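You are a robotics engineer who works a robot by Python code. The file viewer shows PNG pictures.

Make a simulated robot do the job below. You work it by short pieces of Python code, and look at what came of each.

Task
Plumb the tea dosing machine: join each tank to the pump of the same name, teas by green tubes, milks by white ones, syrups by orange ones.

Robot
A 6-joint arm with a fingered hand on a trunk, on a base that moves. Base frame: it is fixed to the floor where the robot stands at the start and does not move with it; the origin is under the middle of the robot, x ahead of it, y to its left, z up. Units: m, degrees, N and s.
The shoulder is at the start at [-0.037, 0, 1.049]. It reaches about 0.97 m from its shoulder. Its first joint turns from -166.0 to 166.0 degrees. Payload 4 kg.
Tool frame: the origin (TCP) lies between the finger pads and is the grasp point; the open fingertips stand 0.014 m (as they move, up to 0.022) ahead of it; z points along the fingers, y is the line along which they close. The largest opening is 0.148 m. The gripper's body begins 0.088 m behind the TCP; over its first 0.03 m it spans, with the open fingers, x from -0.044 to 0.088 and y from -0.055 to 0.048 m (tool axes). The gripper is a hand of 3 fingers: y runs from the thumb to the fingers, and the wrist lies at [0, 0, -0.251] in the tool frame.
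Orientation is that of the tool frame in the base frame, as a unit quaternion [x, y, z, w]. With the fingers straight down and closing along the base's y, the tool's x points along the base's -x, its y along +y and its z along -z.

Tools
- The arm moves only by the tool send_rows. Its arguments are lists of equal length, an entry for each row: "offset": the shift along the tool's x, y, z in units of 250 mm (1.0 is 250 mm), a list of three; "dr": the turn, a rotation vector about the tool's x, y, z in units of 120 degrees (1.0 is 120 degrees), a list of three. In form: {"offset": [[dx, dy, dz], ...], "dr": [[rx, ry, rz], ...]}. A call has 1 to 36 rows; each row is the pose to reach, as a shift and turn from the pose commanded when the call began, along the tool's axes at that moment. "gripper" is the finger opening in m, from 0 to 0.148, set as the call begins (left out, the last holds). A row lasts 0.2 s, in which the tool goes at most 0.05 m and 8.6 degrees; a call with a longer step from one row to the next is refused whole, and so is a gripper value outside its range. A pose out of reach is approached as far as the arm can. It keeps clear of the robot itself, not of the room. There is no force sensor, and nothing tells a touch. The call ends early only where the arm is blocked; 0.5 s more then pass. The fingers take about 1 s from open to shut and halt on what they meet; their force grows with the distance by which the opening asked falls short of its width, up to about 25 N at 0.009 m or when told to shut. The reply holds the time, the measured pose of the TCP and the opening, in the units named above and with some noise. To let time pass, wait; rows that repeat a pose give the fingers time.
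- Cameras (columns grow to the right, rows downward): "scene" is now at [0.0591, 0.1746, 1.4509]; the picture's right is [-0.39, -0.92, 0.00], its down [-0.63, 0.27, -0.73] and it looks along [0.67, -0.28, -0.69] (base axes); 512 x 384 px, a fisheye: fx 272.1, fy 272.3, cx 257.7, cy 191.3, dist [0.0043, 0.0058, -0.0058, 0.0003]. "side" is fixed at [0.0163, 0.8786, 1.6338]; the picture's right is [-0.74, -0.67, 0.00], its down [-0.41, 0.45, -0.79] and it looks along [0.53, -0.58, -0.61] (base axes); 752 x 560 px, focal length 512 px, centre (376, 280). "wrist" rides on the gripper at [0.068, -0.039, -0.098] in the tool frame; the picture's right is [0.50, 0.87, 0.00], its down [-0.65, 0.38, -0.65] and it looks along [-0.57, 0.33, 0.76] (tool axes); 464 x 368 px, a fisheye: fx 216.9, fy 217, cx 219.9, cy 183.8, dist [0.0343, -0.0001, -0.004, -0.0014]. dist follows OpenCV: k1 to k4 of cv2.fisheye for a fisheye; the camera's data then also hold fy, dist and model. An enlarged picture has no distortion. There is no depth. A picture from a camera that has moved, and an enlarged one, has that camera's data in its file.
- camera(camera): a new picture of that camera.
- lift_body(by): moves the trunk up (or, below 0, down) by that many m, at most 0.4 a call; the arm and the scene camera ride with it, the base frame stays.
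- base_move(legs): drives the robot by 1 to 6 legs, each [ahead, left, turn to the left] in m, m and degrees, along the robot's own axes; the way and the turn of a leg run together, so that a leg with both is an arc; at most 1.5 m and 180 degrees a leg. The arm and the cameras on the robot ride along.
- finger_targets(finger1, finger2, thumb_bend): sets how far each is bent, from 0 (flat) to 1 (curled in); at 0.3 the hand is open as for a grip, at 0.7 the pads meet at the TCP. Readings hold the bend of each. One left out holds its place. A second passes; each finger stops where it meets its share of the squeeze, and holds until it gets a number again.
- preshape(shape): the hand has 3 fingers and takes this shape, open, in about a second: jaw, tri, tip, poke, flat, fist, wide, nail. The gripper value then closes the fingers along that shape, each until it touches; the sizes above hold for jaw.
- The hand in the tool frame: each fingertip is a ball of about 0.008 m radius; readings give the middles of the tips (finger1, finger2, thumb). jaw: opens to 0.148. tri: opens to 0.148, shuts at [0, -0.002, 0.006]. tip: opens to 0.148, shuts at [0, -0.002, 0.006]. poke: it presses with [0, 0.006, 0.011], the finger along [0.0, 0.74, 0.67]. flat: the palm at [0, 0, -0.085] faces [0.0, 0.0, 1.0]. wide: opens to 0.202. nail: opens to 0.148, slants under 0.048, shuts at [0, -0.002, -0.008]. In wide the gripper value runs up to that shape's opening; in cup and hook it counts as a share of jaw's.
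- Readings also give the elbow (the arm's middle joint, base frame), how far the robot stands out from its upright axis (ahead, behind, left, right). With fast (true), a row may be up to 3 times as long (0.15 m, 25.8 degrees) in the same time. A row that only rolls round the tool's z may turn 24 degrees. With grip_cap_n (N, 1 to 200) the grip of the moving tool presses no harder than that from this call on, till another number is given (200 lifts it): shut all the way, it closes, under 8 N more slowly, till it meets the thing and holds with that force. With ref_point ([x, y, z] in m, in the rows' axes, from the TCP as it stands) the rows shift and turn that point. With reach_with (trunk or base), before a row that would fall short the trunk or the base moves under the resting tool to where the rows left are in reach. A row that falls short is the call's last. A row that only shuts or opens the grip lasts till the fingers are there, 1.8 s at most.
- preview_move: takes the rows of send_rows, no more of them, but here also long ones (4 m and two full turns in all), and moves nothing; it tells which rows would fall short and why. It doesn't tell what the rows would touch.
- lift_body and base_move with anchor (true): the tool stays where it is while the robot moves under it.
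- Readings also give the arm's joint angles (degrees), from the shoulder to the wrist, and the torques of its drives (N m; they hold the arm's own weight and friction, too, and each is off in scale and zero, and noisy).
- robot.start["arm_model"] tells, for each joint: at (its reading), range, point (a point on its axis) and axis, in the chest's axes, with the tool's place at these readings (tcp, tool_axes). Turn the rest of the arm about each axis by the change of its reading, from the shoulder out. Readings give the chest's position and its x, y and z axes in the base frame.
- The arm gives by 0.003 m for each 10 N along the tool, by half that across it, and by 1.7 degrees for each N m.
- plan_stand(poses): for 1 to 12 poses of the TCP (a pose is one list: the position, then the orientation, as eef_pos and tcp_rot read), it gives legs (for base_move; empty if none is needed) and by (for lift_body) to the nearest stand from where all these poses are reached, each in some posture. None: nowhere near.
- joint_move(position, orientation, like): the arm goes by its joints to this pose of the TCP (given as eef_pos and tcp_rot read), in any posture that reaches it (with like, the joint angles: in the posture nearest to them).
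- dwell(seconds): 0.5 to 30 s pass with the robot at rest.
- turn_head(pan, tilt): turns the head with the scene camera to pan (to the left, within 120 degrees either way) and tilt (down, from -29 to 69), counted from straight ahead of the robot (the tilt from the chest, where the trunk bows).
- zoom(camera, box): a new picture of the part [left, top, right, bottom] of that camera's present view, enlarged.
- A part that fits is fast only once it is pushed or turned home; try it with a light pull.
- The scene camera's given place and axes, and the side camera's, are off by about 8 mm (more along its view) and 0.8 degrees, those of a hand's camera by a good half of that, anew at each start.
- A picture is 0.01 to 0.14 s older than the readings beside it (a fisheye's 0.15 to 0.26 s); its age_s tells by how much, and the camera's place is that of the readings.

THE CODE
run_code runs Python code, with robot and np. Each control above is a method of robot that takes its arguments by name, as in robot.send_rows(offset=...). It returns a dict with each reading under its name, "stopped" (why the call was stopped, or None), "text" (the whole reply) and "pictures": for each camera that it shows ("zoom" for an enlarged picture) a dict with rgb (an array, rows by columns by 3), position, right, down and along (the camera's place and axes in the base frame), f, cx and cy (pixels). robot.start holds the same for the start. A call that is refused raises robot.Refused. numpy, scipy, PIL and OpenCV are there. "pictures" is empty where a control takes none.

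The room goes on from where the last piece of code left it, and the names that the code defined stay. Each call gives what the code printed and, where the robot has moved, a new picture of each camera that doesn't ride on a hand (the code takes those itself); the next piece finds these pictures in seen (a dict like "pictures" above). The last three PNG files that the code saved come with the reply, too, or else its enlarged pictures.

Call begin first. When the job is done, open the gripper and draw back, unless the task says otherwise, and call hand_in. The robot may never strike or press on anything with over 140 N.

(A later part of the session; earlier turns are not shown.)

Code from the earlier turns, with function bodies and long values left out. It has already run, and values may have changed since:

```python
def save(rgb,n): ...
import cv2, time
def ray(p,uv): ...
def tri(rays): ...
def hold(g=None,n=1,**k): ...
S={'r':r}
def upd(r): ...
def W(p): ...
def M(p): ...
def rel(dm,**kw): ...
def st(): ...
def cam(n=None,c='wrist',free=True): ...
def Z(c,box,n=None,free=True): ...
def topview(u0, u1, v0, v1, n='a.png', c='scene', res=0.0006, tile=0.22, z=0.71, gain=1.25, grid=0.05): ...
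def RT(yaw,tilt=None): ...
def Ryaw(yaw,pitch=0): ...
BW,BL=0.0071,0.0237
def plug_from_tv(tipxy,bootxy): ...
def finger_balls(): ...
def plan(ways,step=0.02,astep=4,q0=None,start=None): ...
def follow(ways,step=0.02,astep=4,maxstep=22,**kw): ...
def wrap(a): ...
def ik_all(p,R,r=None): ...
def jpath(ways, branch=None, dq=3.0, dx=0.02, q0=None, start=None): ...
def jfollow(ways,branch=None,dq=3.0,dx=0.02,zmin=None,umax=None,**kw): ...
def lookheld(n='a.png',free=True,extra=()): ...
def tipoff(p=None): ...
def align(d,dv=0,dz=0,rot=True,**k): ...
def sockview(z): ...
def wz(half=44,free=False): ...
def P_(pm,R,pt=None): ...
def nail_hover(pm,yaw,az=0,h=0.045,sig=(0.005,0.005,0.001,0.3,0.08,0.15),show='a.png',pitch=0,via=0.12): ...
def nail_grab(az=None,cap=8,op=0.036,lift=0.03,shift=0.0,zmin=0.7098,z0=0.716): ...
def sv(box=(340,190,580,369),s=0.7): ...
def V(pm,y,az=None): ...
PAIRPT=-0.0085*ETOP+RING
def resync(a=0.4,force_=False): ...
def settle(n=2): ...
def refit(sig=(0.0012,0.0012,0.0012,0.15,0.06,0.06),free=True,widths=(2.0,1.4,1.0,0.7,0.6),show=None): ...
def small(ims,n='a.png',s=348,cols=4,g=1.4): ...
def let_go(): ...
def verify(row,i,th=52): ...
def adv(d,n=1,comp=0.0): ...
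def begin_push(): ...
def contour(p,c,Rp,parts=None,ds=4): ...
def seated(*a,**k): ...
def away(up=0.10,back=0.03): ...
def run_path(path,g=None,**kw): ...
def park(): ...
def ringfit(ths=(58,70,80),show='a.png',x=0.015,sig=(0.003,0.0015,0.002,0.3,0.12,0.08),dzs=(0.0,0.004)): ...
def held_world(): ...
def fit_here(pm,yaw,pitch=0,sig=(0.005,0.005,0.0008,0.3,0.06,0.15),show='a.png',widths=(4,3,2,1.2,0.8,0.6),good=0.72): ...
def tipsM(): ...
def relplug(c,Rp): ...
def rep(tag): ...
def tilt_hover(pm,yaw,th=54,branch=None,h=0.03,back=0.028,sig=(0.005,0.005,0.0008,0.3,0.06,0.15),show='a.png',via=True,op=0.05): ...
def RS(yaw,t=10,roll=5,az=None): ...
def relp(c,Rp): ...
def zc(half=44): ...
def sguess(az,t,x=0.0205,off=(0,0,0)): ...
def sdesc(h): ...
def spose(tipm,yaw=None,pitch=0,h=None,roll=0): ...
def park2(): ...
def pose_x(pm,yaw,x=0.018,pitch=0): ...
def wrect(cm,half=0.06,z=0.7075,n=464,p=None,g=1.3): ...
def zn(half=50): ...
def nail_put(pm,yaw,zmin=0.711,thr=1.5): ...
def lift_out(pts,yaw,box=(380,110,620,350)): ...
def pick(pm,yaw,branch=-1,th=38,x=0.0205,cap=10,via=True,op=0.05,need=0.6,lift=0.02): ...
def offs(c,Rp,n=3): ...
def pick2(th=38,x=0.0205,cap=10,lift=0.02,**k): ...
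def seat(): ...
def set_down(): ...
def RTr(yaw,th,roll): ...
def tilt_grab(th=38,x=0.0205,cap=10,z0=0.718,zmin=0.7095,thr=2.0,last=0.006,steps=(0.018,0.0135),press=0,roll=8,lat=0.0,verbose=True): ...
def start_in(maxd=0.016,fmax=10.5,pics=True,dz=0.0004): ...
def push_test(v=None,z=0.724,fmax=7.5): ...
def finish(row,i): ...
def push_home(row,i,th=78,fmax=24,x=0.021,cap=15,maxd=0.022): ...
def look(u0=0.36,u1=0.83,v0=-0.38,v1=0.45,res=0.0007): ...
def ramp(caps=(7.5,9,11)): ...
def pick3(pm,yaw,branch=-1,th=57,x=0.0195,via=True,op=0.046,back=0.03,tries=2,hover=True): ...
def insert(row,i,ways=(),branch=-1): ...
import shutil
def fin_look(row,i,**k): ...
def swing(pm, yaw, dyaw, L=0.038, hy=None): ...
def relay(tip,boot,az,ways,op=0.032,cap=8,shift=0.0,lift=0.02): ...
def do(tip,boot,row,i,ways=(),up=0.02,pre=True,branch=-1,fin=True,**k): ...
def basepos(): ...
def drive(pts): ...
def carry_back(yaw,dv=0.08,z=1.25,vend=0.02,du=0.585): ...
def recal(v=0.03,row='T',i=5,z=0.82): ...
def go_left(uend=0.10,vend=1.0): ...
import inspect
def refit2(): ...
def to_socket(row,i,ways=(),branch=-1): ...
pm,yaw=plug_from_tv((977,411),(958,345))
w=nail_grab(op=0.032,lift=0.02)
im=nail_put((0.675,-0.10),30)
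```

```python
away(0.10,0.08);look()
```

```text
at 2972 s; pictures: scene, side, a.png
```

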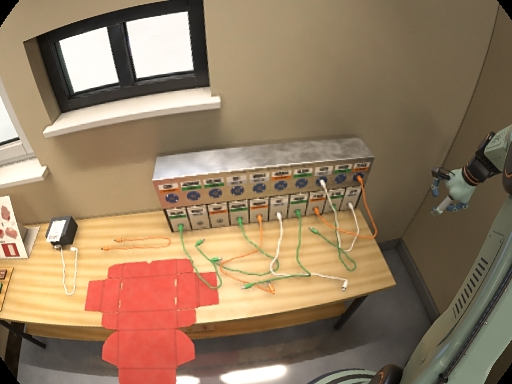

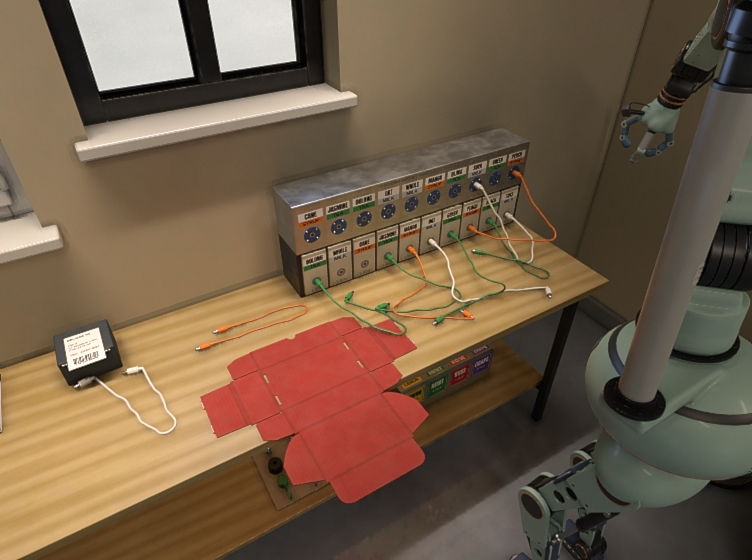

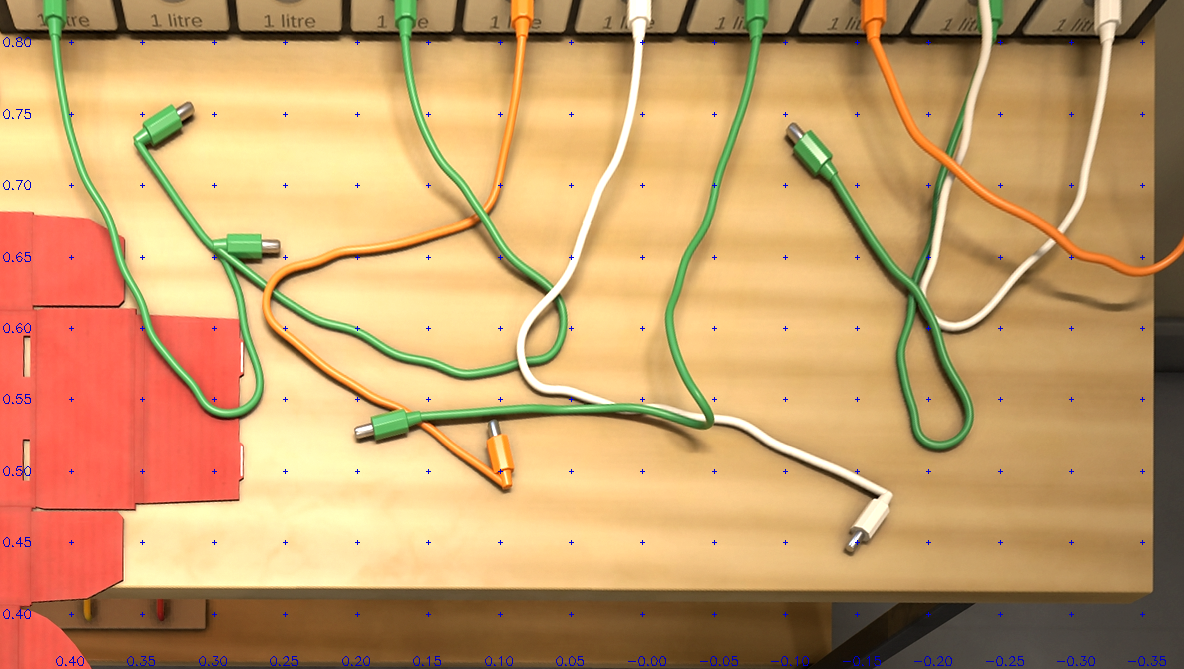

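```python
print(do((790,125),(834,179),'P',6,ways=[(0.705,-0.105,0.78,30),(0.70,-0.08,0.85,12),(0.72,-0.065,0.895,0)],pre=False))
```

```text
[ 0.7201 -0.1212  0.712 ] 39.17365797044422
plug [ 0.7425 -0.1253  0.7131] [41.  -2.2] {'x': [7.8, -17.3, 1.1, 4.3, 2.3, 1.8], 'inl': 82, 'n': 122, 'mad': 0.188}
shut [ 0.9 -1.  -4.7] 0.0 [[-14.3, -6.8, 7.6], [-14.7, 3.8, 7.2], [-8.5, -0.2, 17.2]] 10.6
eff tilt 58.8 side 1.4 tip [12.9  7.7 39.8] fingers [[-21.7, -5.4, 2.1], [-21.9, 5.2, 1.3], [-16.1, 1.4, 11.7]] {'x': [2.3, 0.3, 0.3, -4.0, -0.2, 1.4], 'inl': 14, 'n': 67, 'mad': 0.162} 0.0
held False 10.6 seat 1.7
plug [ 0.7335 -0.1337  0.7132] [16.3 -1.8] {'x': [1.7, -0.4, 0.2, -5.2, -6.4, -24.0], 'inl': 35, 'n': 143, 'mad': 0.11}
poor fit
False
at 3004 s; pictures: scene, side, a.png
```

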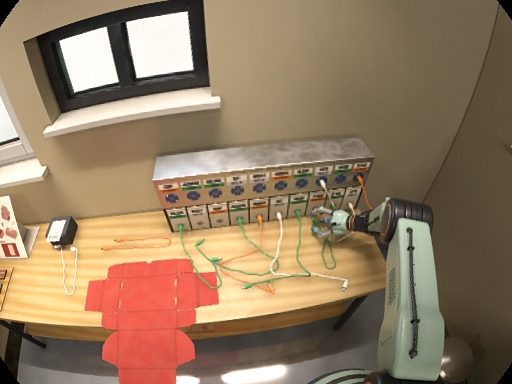

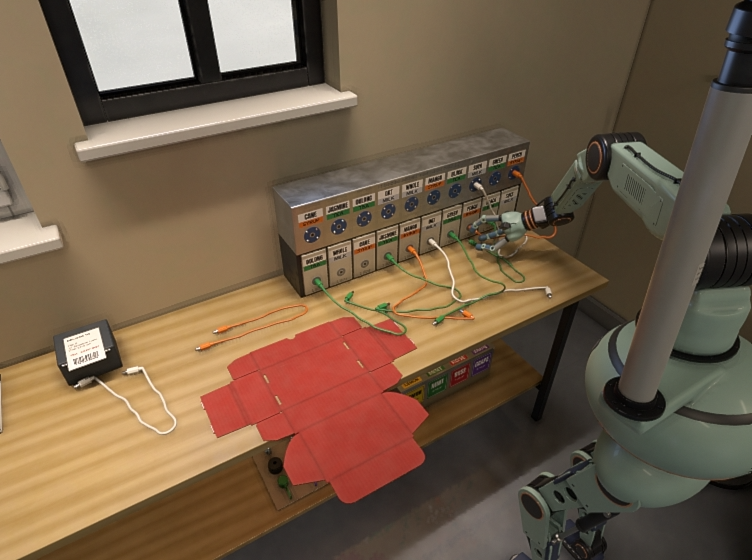

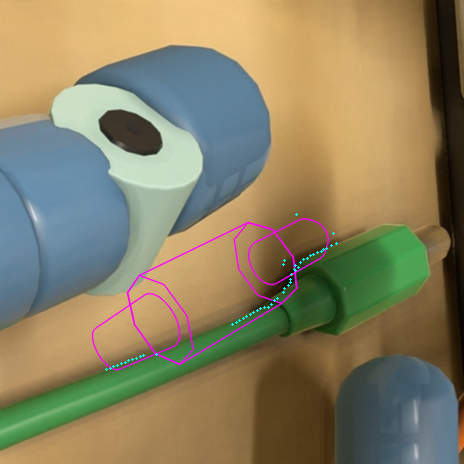

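```python
away(0.10,0.06);look()
```

```text
at 3013 s; pictures: scene, side, a.png
```

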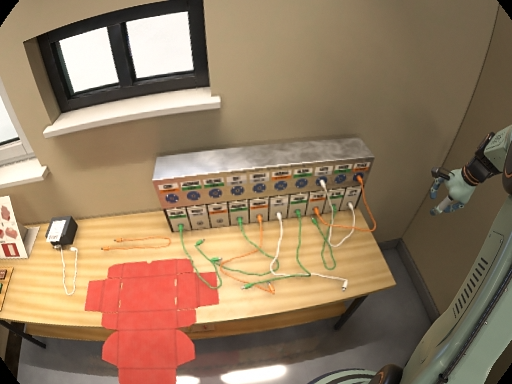

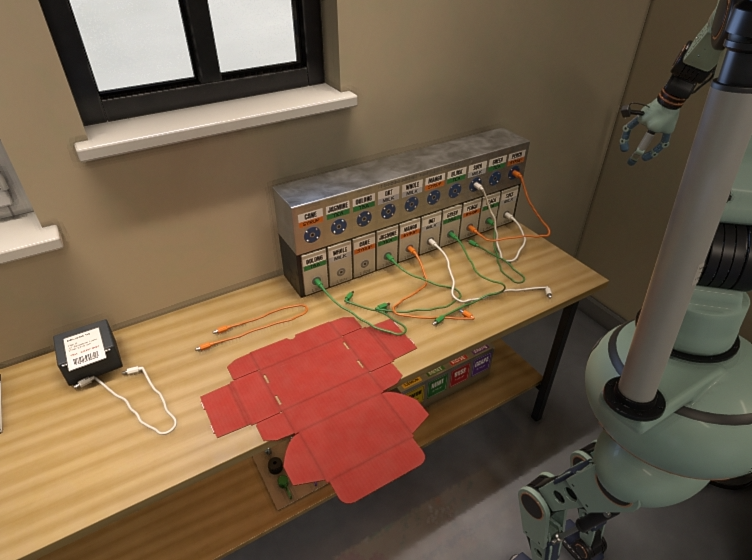

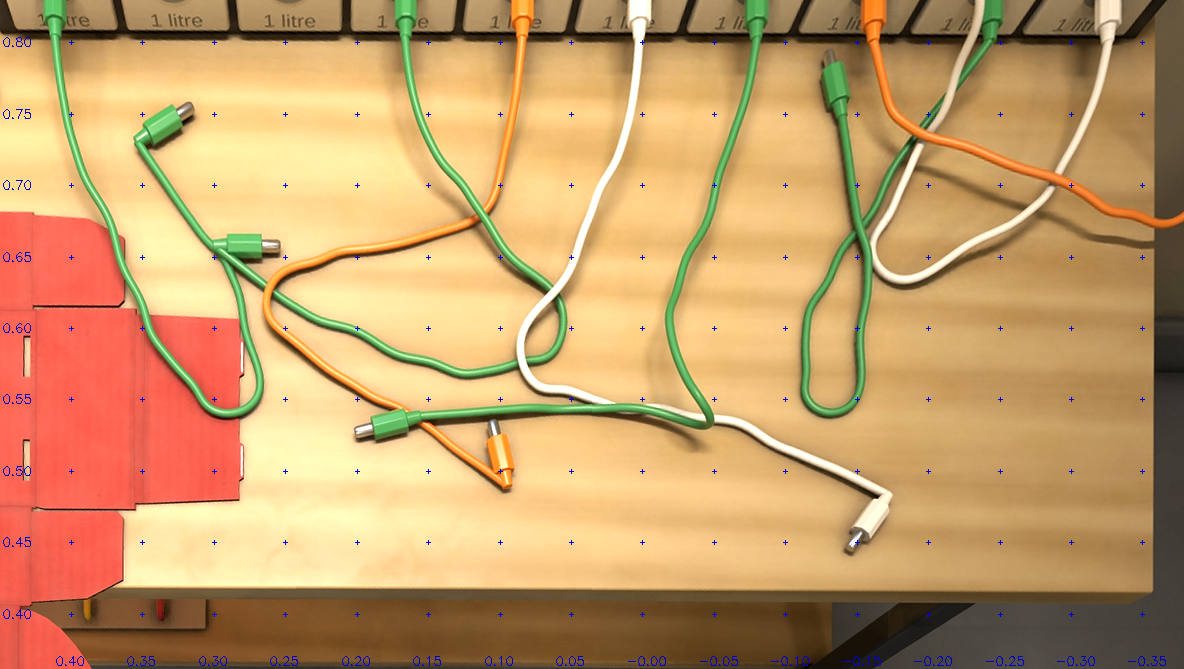

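```python
S['az']=180;upd(robot.preshape(shape='nail'));upd(hold(0.04,n=1))
pm=np.array([0.60,-0.154,0.712]);jfollow([V(pm+[-0.03,0,0.16],0),V(pm+[0,0,0.045],0)],1,dq=4,dx=0.03);settle(2)
im=wrect(pm,0.085,0.709,p=cam());save(im,'a.png');save(sv((440,200,600,320),1),'b.png')
```

```text
at 3024 s; pictures: scene, side, a.png, b.png
```

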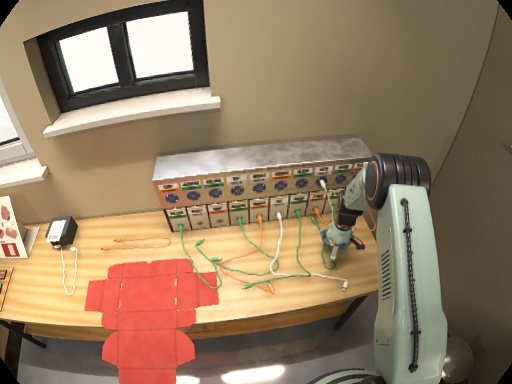

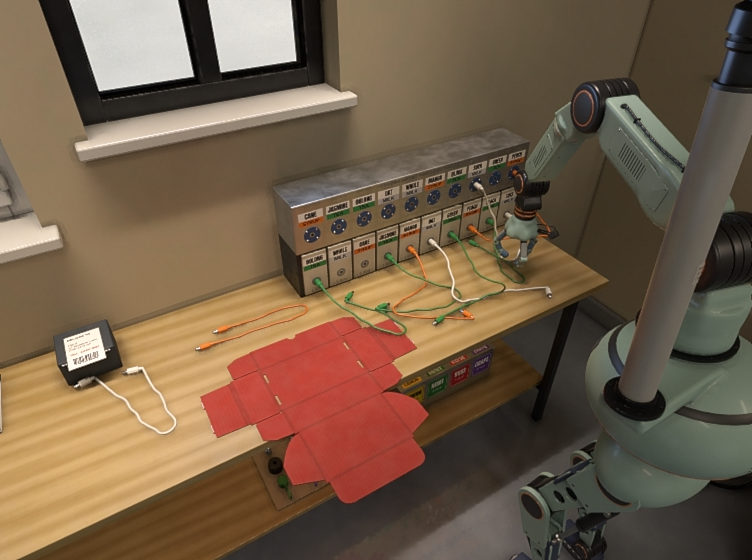

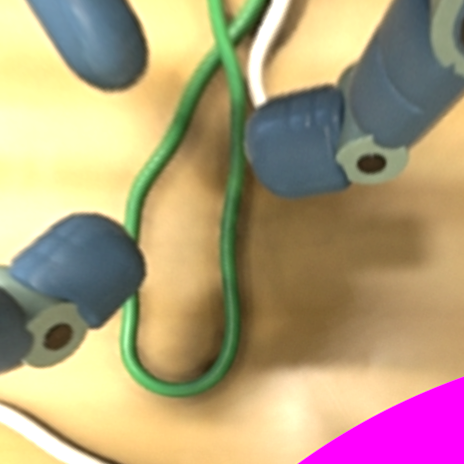

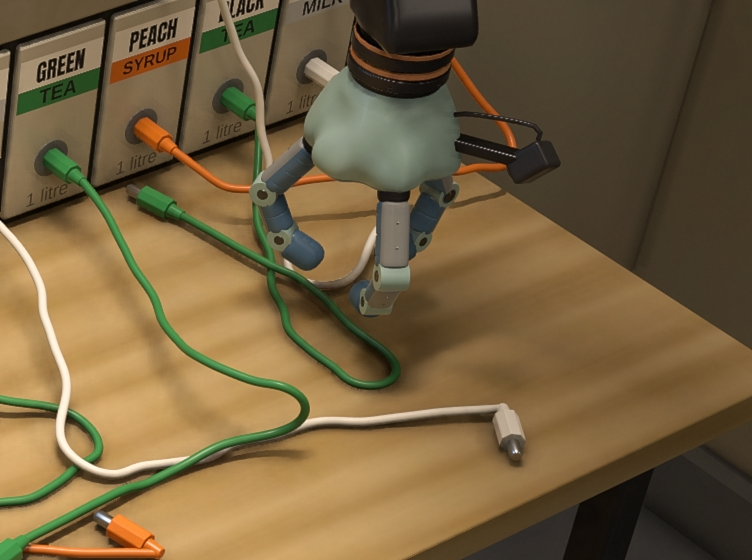

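```python
def tube_grab(pm,yaw,op=0.028,cap=8,lift=0.03):
    Rp=Ryaw(yaw);S['tp']=(W(pm)+BL/2*Rp[:,0],Rp);return nail_grab(op=op,cap=cap,lift=lift)
w=tube_grab((0.603,-0.154,0.712),0);small(S['ims']+[cv2.resize(sv((460,200,580,320),1),(464,464))],s=464,g=1.2)
```

```text
[(0.7136, 0.8), (0.7128, 1.7)] width 0.0042 0.0043 [[-5.8, -9.6, -7.9], [-4.9, 8.6, -8.3], [11.3, 1.0, -6.8]]
at 3037 s; pictures: scene, side, a.png
```

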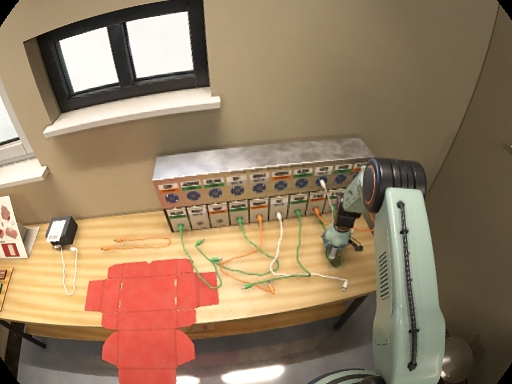

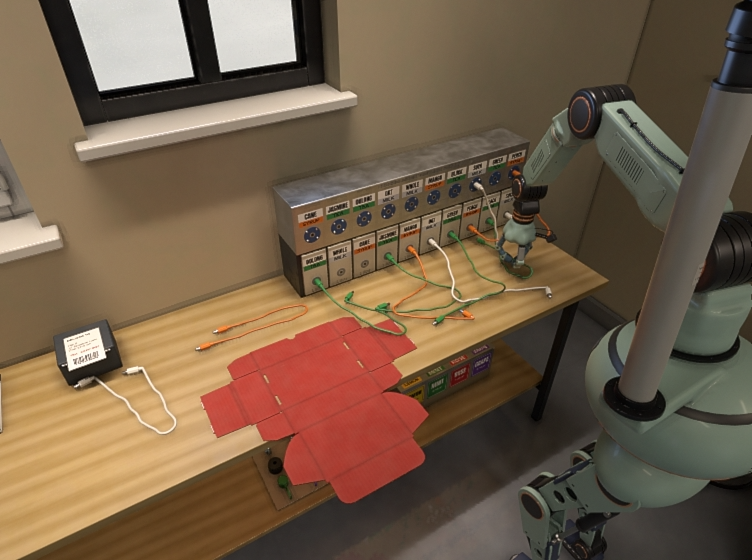

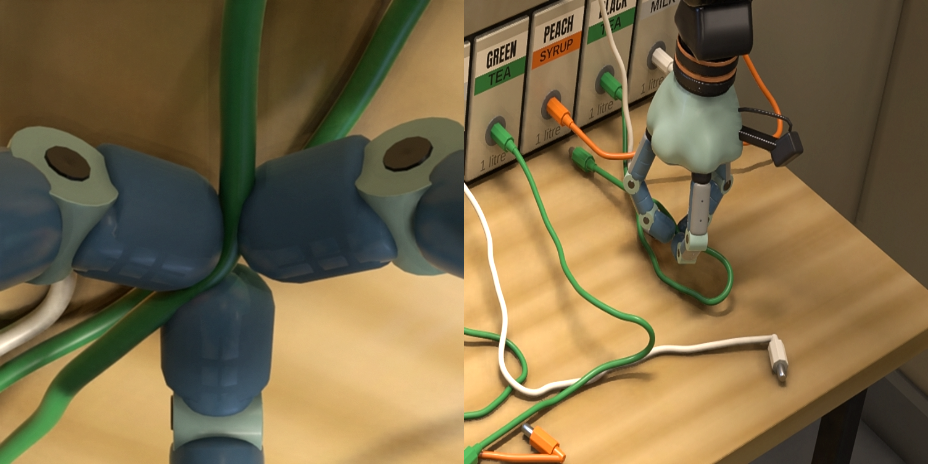

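```python
def lift_t(pts,box=(440,180,620,340),s=0.62):
    sims=[]
    for w_ in pts:
        jfollow([V(w_[:3],w_[3])],1,dq=1.8,dx=0.012);upd(hold(n=2));print(round(S['r']['width'],4),end=' ');sims.append(sv(box,s))
    save(np.hstack(sims[-3:]),'a.png')
lift_t([(0.54,-0.15,0.76,0),(0.51,-0.16,0.81,0),(0.52,-0.19,0.88,0)])
```

```text
0.0041 0.0041 0.0041
at 3045 s; pictures: scene, side, a.png
```

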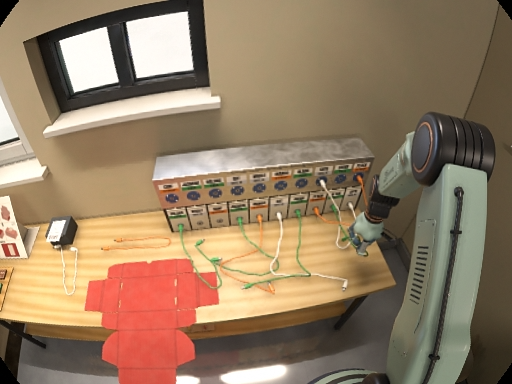

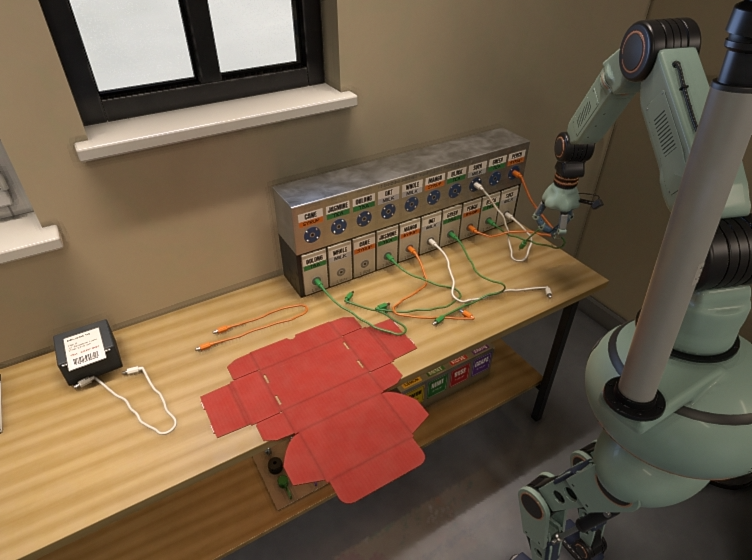

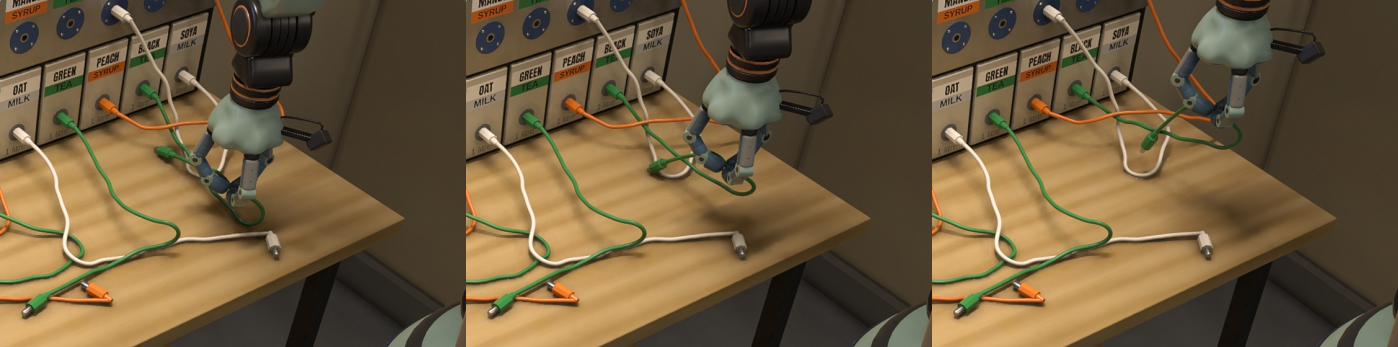

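```python
print([np.round(s_,0).tolist() for s_ in ik_all(*V((0.56,-0.25,0.8),80))])
lift_t([(0.52,-0.21,0.88,35),(0.55,-0.23,0.87,70),(0.56,-0.235,0.80,70)])
shutil.copy('a.png','b.png');topview(0.42,0.80,-0.38,0.10,res=0.0007);
```

```text
[[28.0, 56.0, 0.0, 86.0, 4.0, 33.0, 159.0]]
0.0041 Traceback (most recent call last):
  File "code222", line 2, in <module>
    lift_t([(0.52,-0.21,0.88,35),(0.55,-0.23,0.87,70),(0.56,-0.235,0.80,70)])
    ~~~~~~^^^^^^^^^^^^^^^^^^^^^^^^^^^^^^^^^^^^^^^^^^^^^^^^^^^^^^^^^^^^^^^^^^^
  File "code221", line 4, in lift_t
    jfollow([V(w_[:3],w_[3])],1,dq=1.8,dx=0.012);upd(hold(n=2));print(round(S['r']['width'],4),end=' ');sims.append(sv(box,s))
    ~~~~~~~^^^^^^^^^^^^^^^^^^^^^^^^^^^^^^^^^^^^^
  File "code64", line 29, in jfollow
    path,Q=jpath(ways,branch,dq,dx);P=np.array([M(p+R@[0,0,0.035]) for p,R in path])
           ~~~~~^^^^^^^^^^^^^^^^^^^
  File "code64", line 21, in jpath
    if not sols: raise RuntimeError('no IK for way %d at %s: %s'%(k,M(p),ik_all(p,R)))
                 ^^^^^^^^^^^^^^^^^^^^^^^^^^^^^^^^^^^^^^^^^^^^^^^^^^^^^^^^^^^^^^^^^^^^^
RuntimeError: no IK for way 0 at [ 0.5462 -0.2286  0.8618]: []
at 3049 s; pictures: scene, side, 5093_zoom.png
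```

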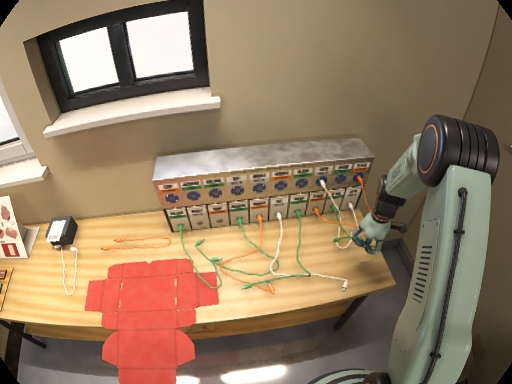

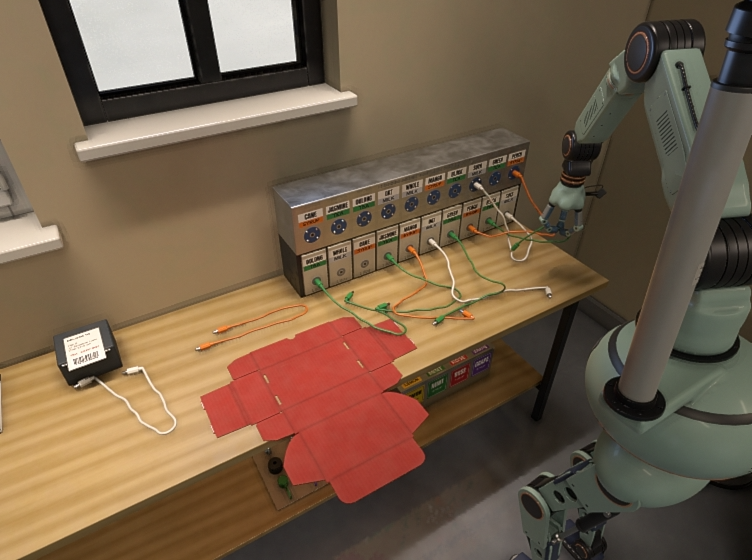

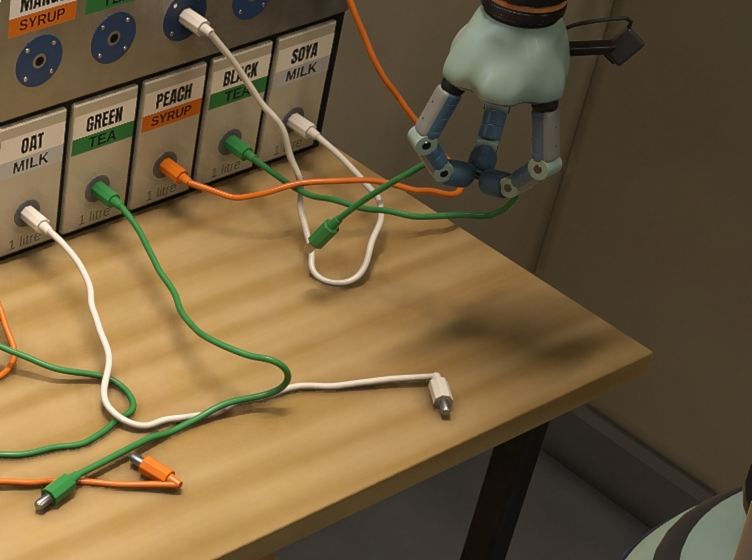

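```python
st()
a=Z('side',(480,200,600,290));b=Z('scene',(320,205,390,262));
save(np.hstack([cv2.resize(a['rgb'],(752,560)),cv2.resize(b['rgb'],(747,560))]),'a.png');print(a['rgb'].shape,b['rgb'].shape);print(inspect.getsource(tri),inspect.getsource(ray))
```

```text
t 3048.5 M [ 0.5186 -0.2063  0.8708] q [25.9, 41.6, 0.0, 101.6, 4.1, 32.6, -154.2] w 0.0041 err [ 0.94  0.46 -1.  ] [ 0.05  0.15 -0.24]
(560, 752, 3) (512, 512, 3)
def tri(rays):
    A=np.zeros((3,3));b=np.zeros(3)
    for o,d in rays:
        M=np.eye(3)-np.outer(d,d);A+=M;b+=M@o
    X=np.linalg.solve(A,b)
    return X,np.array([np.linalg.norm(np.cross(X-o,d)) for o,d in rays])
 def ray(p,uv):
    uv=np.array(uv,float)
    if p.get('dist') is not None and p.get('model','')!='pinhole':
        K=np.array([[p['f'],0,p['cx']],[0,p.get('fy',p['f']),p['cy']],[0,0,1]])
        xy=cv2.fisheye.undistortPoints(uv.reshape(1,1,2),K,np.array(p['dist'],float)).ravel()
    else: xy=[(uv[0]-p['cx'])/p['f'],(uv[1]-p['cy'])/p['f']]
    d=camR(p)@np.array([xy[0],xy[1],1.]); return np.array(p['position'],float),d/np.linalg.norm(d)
at 3049 s; pictures: a.png
```

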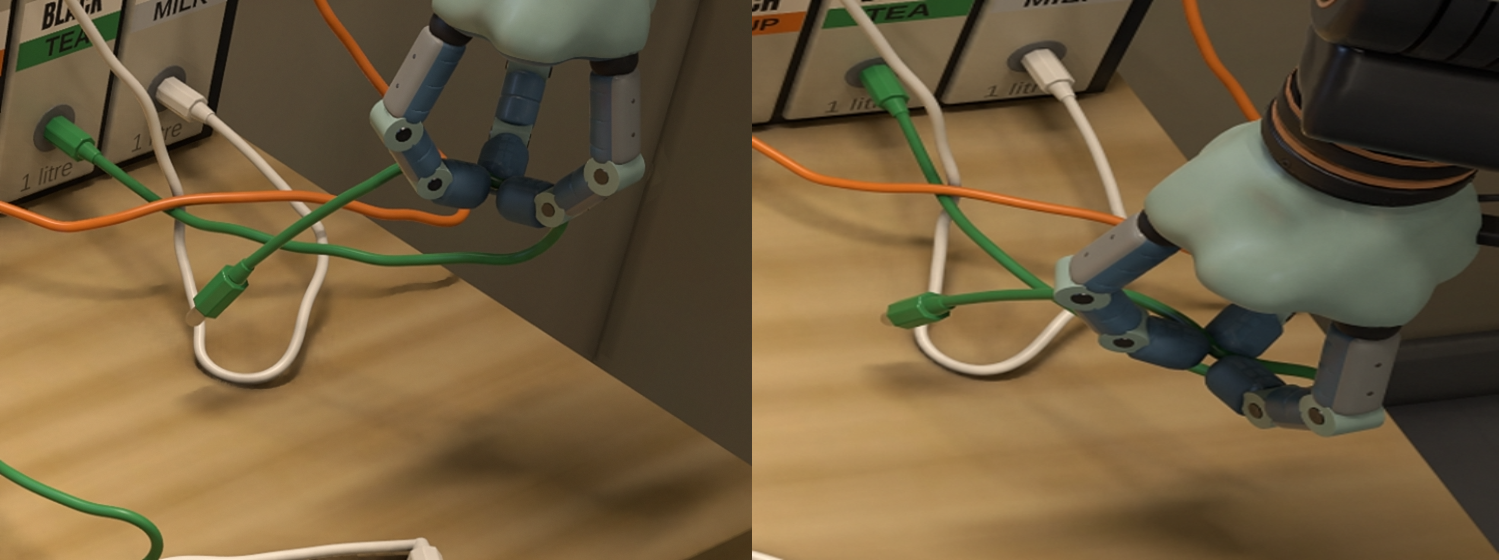

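```python
def tri2(ua,ub): 
    X,e=tri([ray(a,ua),ray(b,((ub[0]-752)*512/747,ub[1]*512/560))]);return M(X).round(3),e.round(4)
print(tri2((222,292),(915,311)),tri2((190,320),(882,320)),tri2((245,266),(945,300)))
```

```text
(array([ 0.62 , -0.163,  0.775]), array([0.0001, 0.0001])) (array([ 0.63 , -0.157,  0.755]), array([0.0005, 0.0005])) (array([ 0.615, -0.17 ,  0.791]), array([0.0001, 0.0001]))
at 3049 s; pictures: none, as the robot has not moved
```

```python
lift_t([(0.515,-0.16,0.86,0),(0.515,-0.15,0.865,-40),(0.52,-0.14,0.865,-80),(0.53,-0.135,0.865,-110)],box=(450,180,630,340))
```

```text
0.0041 0.0036 0.0036 0.004
at 3063 s; pictures: scene, side, a.png
```

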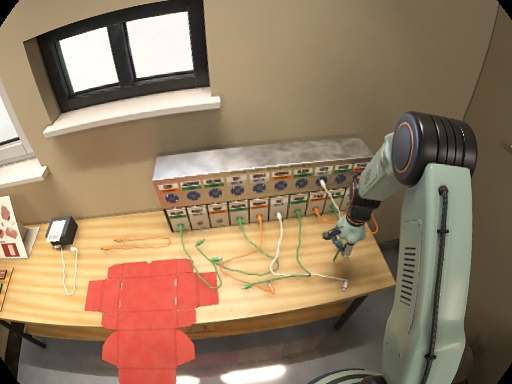

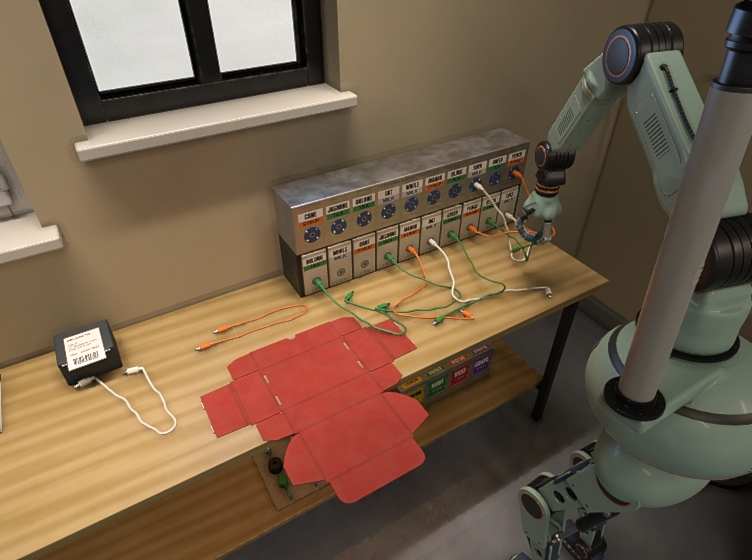

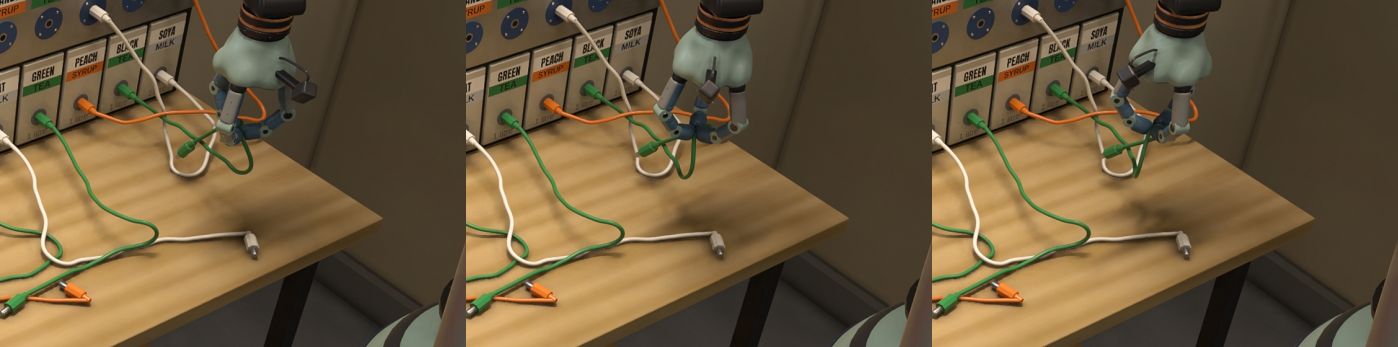

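```python
a=Z('side',(470,195,590,285));b=Z('scene',(310,205,375,270));w_=cam()
save(np.hstack([a['rgb'],cv2.resize(b['rgb'],(747,560))]),'a.png');save(w_['rgb'],'b.png')
```

```text
at 3063 s; pictures: a.png, b.png
```

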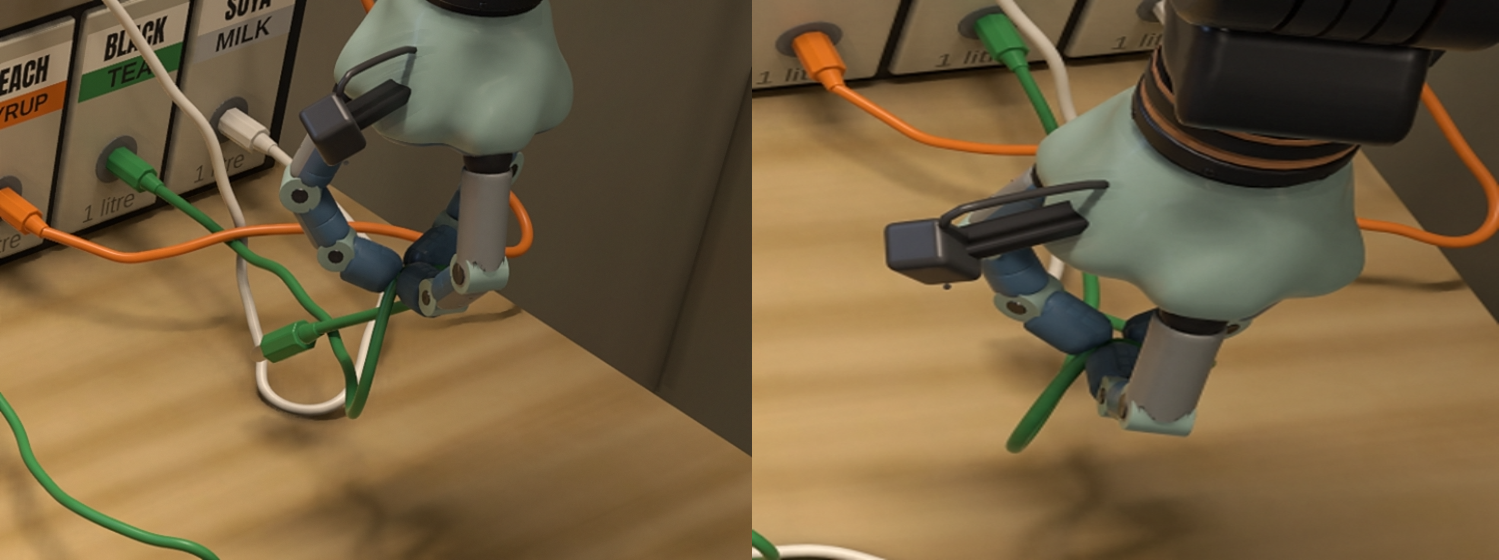

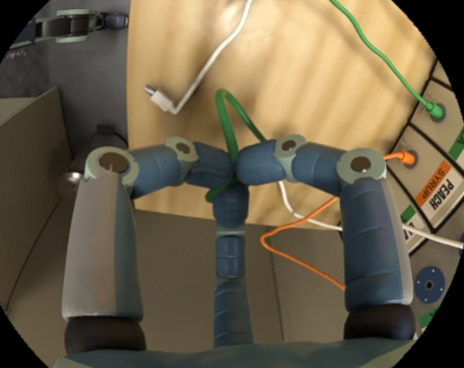

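```python
lift_t([(0.52,-0.13,0.865,-40),(0.515,-0.115,0.86,35),(0.52,-0.115,0.825,42)],box=(450,190,630,350))
shutil.copy('a.png','b.png');a=Z('side',(470,215,590,305));b=Z('scene',(300,215,365,280));save(np.hstack([a['rgb'],cv2.resize(b['rgb'],(747,560))]),'a.png')
```

```text
0.004 0.0039 0.0039
at 3077 s; pictures: scene, side, b.png, a.png
```

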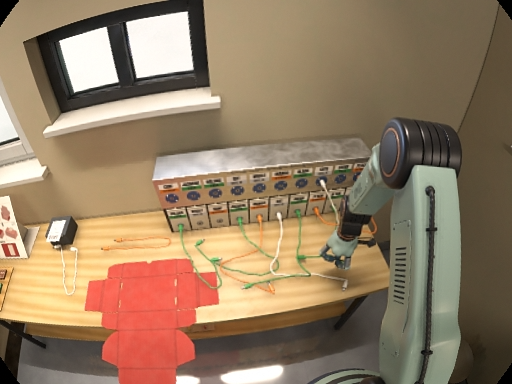

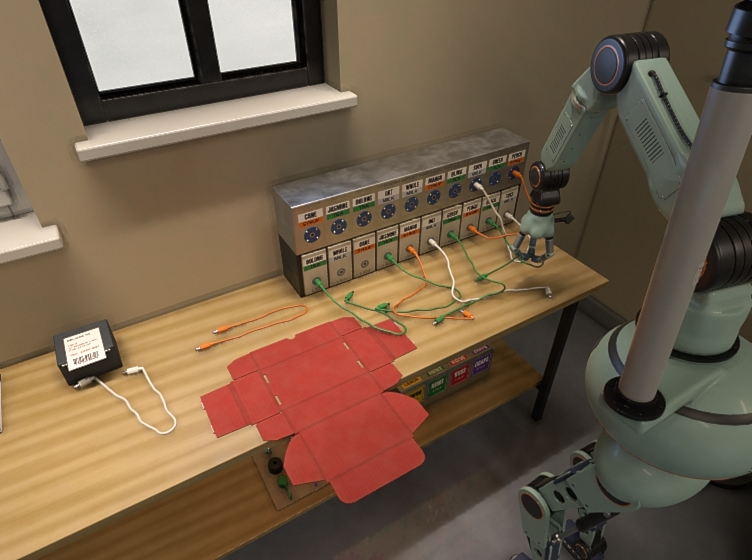

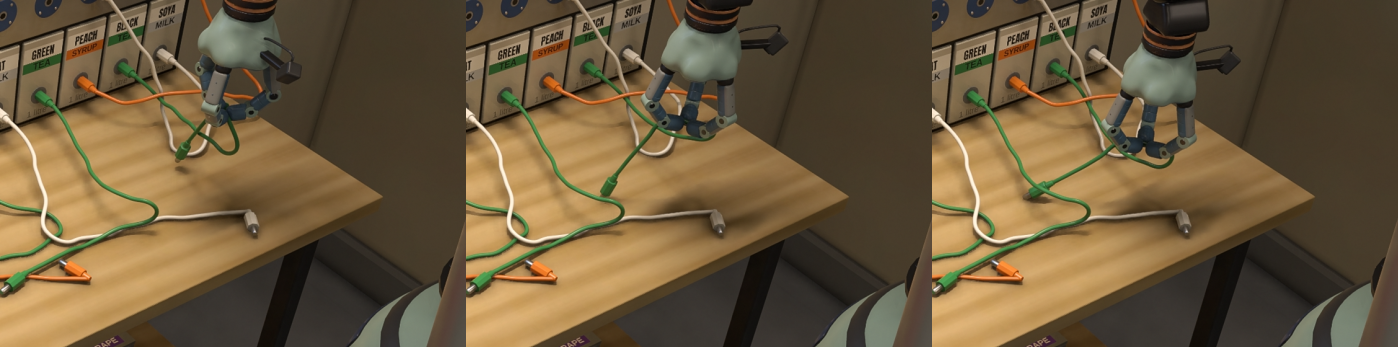

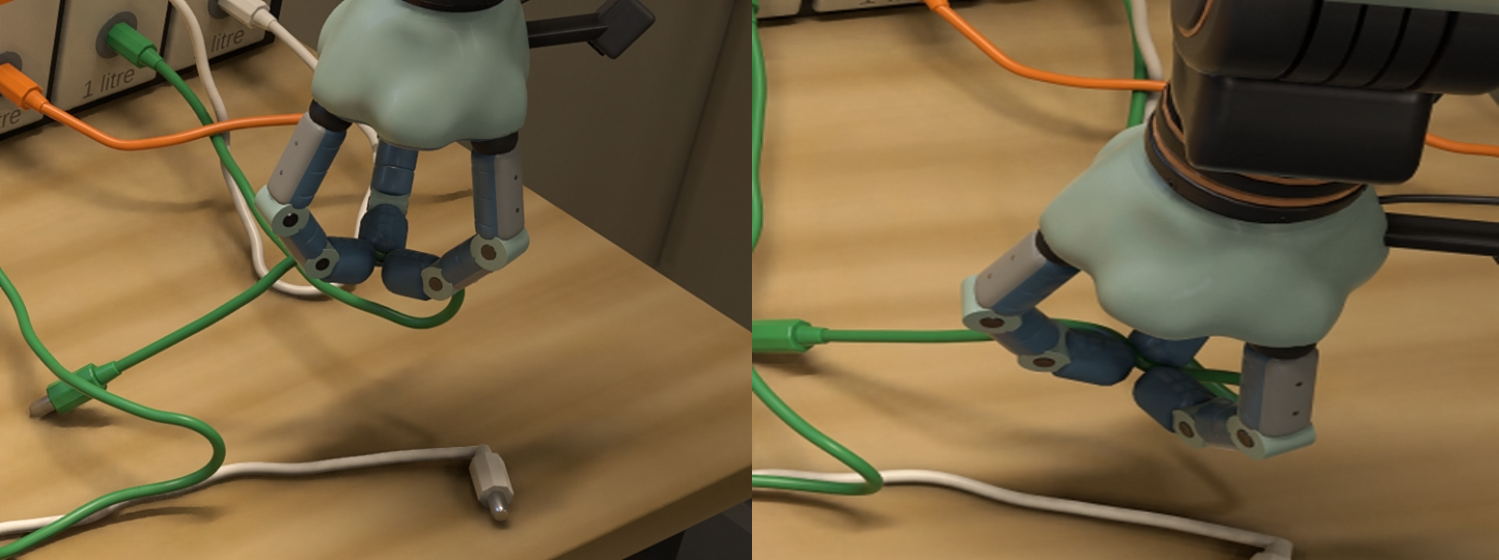

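```python
lift_t([(0.54,-0.18,0.80,36),(0.56,-0.24,0.76,34),(0.565,-0.255,0.728,32)],box=(450,200,630,360));shutil.copy('a.png','b.png')
upd(hold(0.03,n=3));rel((0,0,0.05),step=0.01);upd(hold(0.046,n=1));away(0.1,0.05);look()
```

```text
0.004 0.004 0.0037
at 3096 s; pictures: scene, side, b.png, a.png
```

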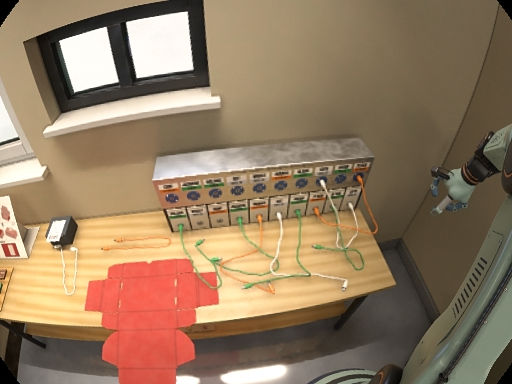

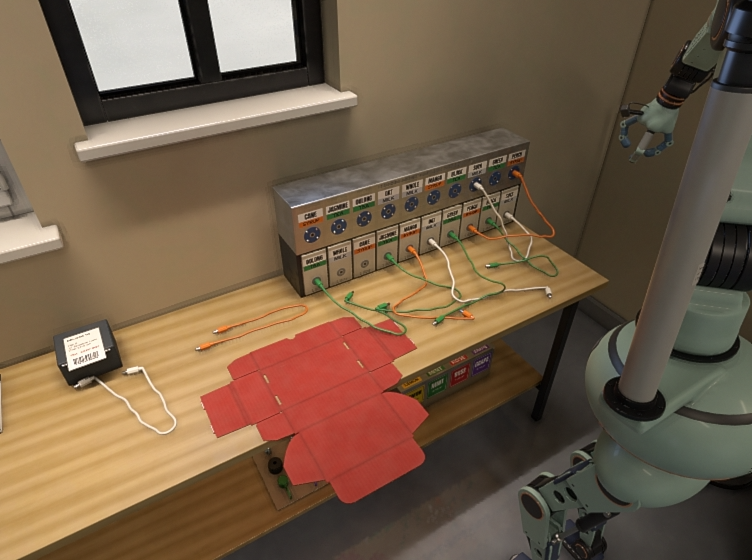

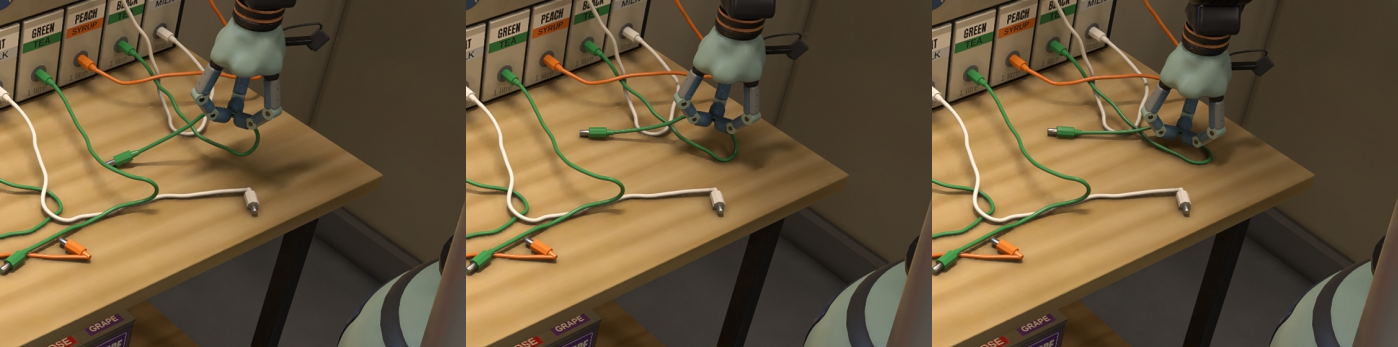

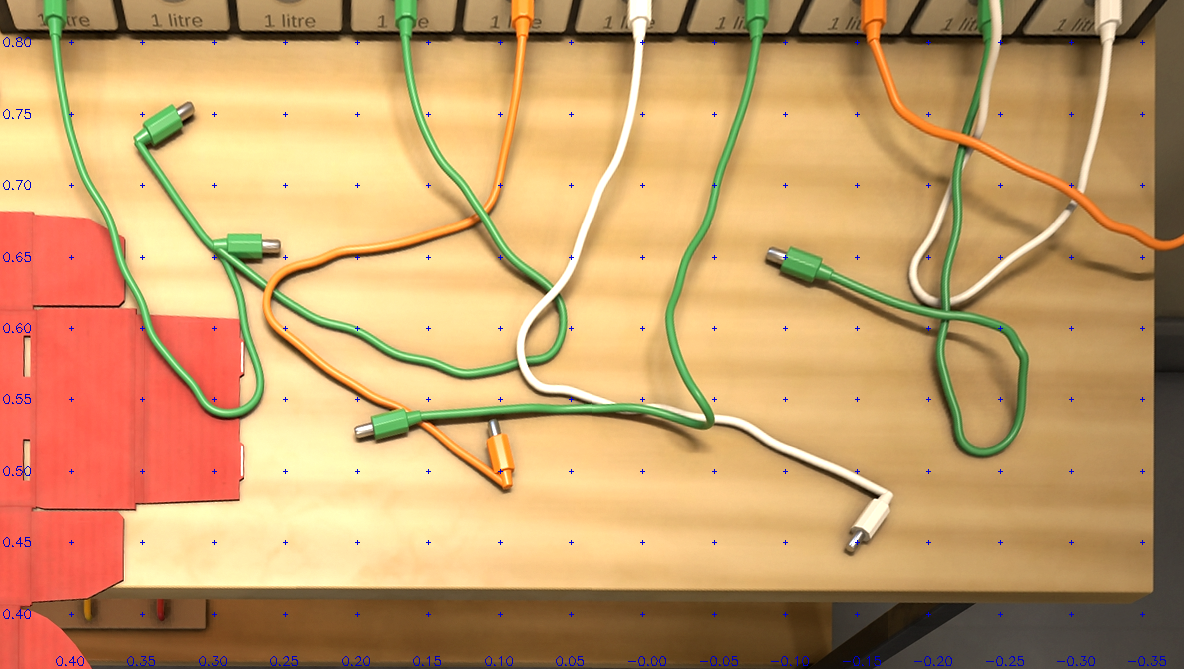

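```python
print(relay((767,255),(832,275),0,[(0.62,-0.09,0.745,78),(0.565,-0.085,0.745,92)]))
```

```text
plug [ 0.6427 -0.1106  0.7128] [68.9  1.2] {'x': [1.0, 1.6, 0.8, 1.0, -1.2, -4.0], 'inl': 131, 'n': 171, 'mad': 0.152}
[(0.7136, 1.0), (0.7128, 1.8)] width 0.018 0.0176 [[-6.7, -12.3, -10.1], [-8.1, 15.0, -9.6], [15.3, 0.4, -9.1]]
width 0.0178
put at 0.7115000000000004
True
at 3132 s; pictures: scene, side, b.png, a.png
```

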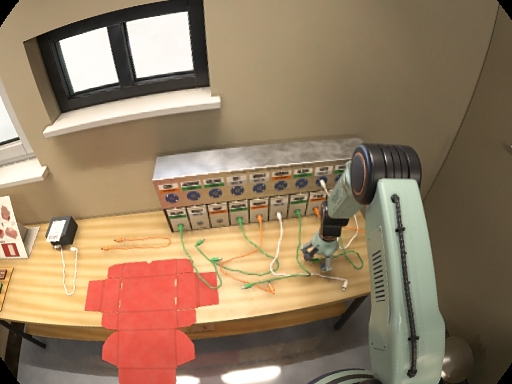

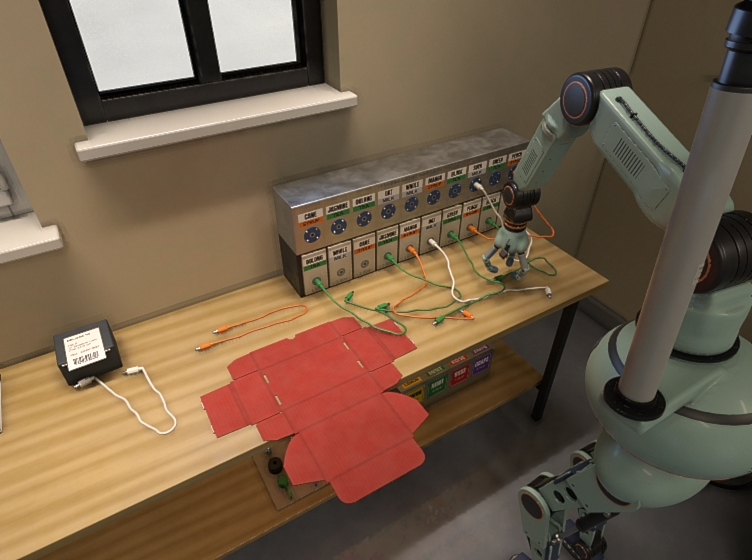

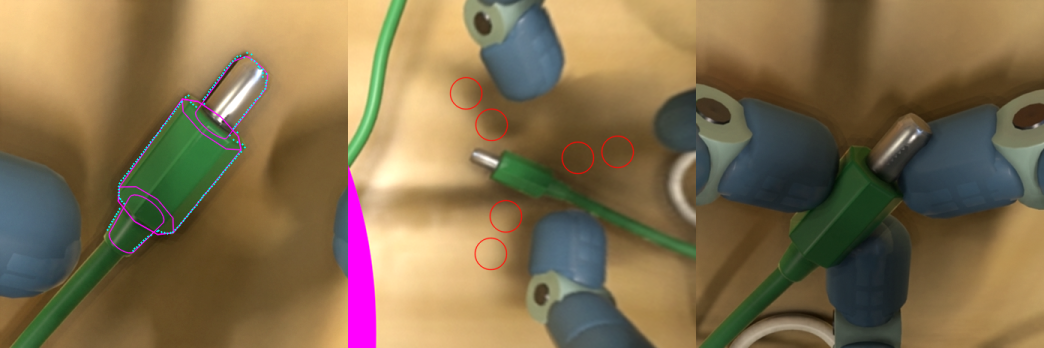

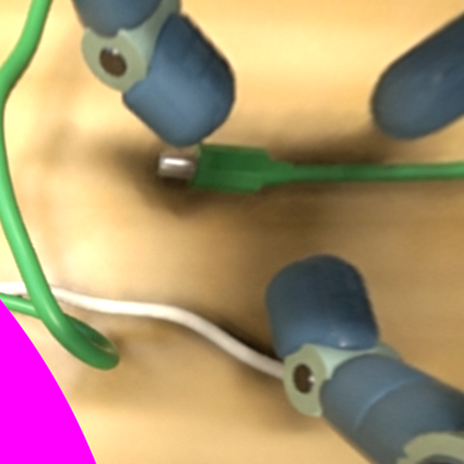

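```python
pm,yaw=plug_from_tv((160,165),(292,173));print(pm,yaw,[np.round(s_).tolist() for s_ in ik_all(*P_(pm,RT(yaw,57),PAIRPT))])
away(0.06,0.02)
print(do((160,165),(292,173),'P',6,ways=[(0.595,-0.085,0.78,70),(0.63,-0.075,0.85,35),(0.705,-0.065,0.895,5)],pre=False))
```

```text
[ 0.5878 -0.0873  0.712 ] 86.53177074108281 [[30.0, 86.0, 0.0, 54.0, 52.0, 79.0, -89.0], [30.0, 86.0, 0.0, 54.0, -128.0, -79.0, 91.0]]
[ 0.5878 -0.0873  0.712 ] 86.53177074108281
plug [ 0.6031 -0.0913  0.7085] [56.3 -3.3] {'x': [-3.0, -10.1, 0.3, -16.5, -3.7, -30.2], 'inl': 20, 'n': 119, 'mad': 0.147}
poor fit
False
at 3145 s; pictures: scene, side, a.png
```

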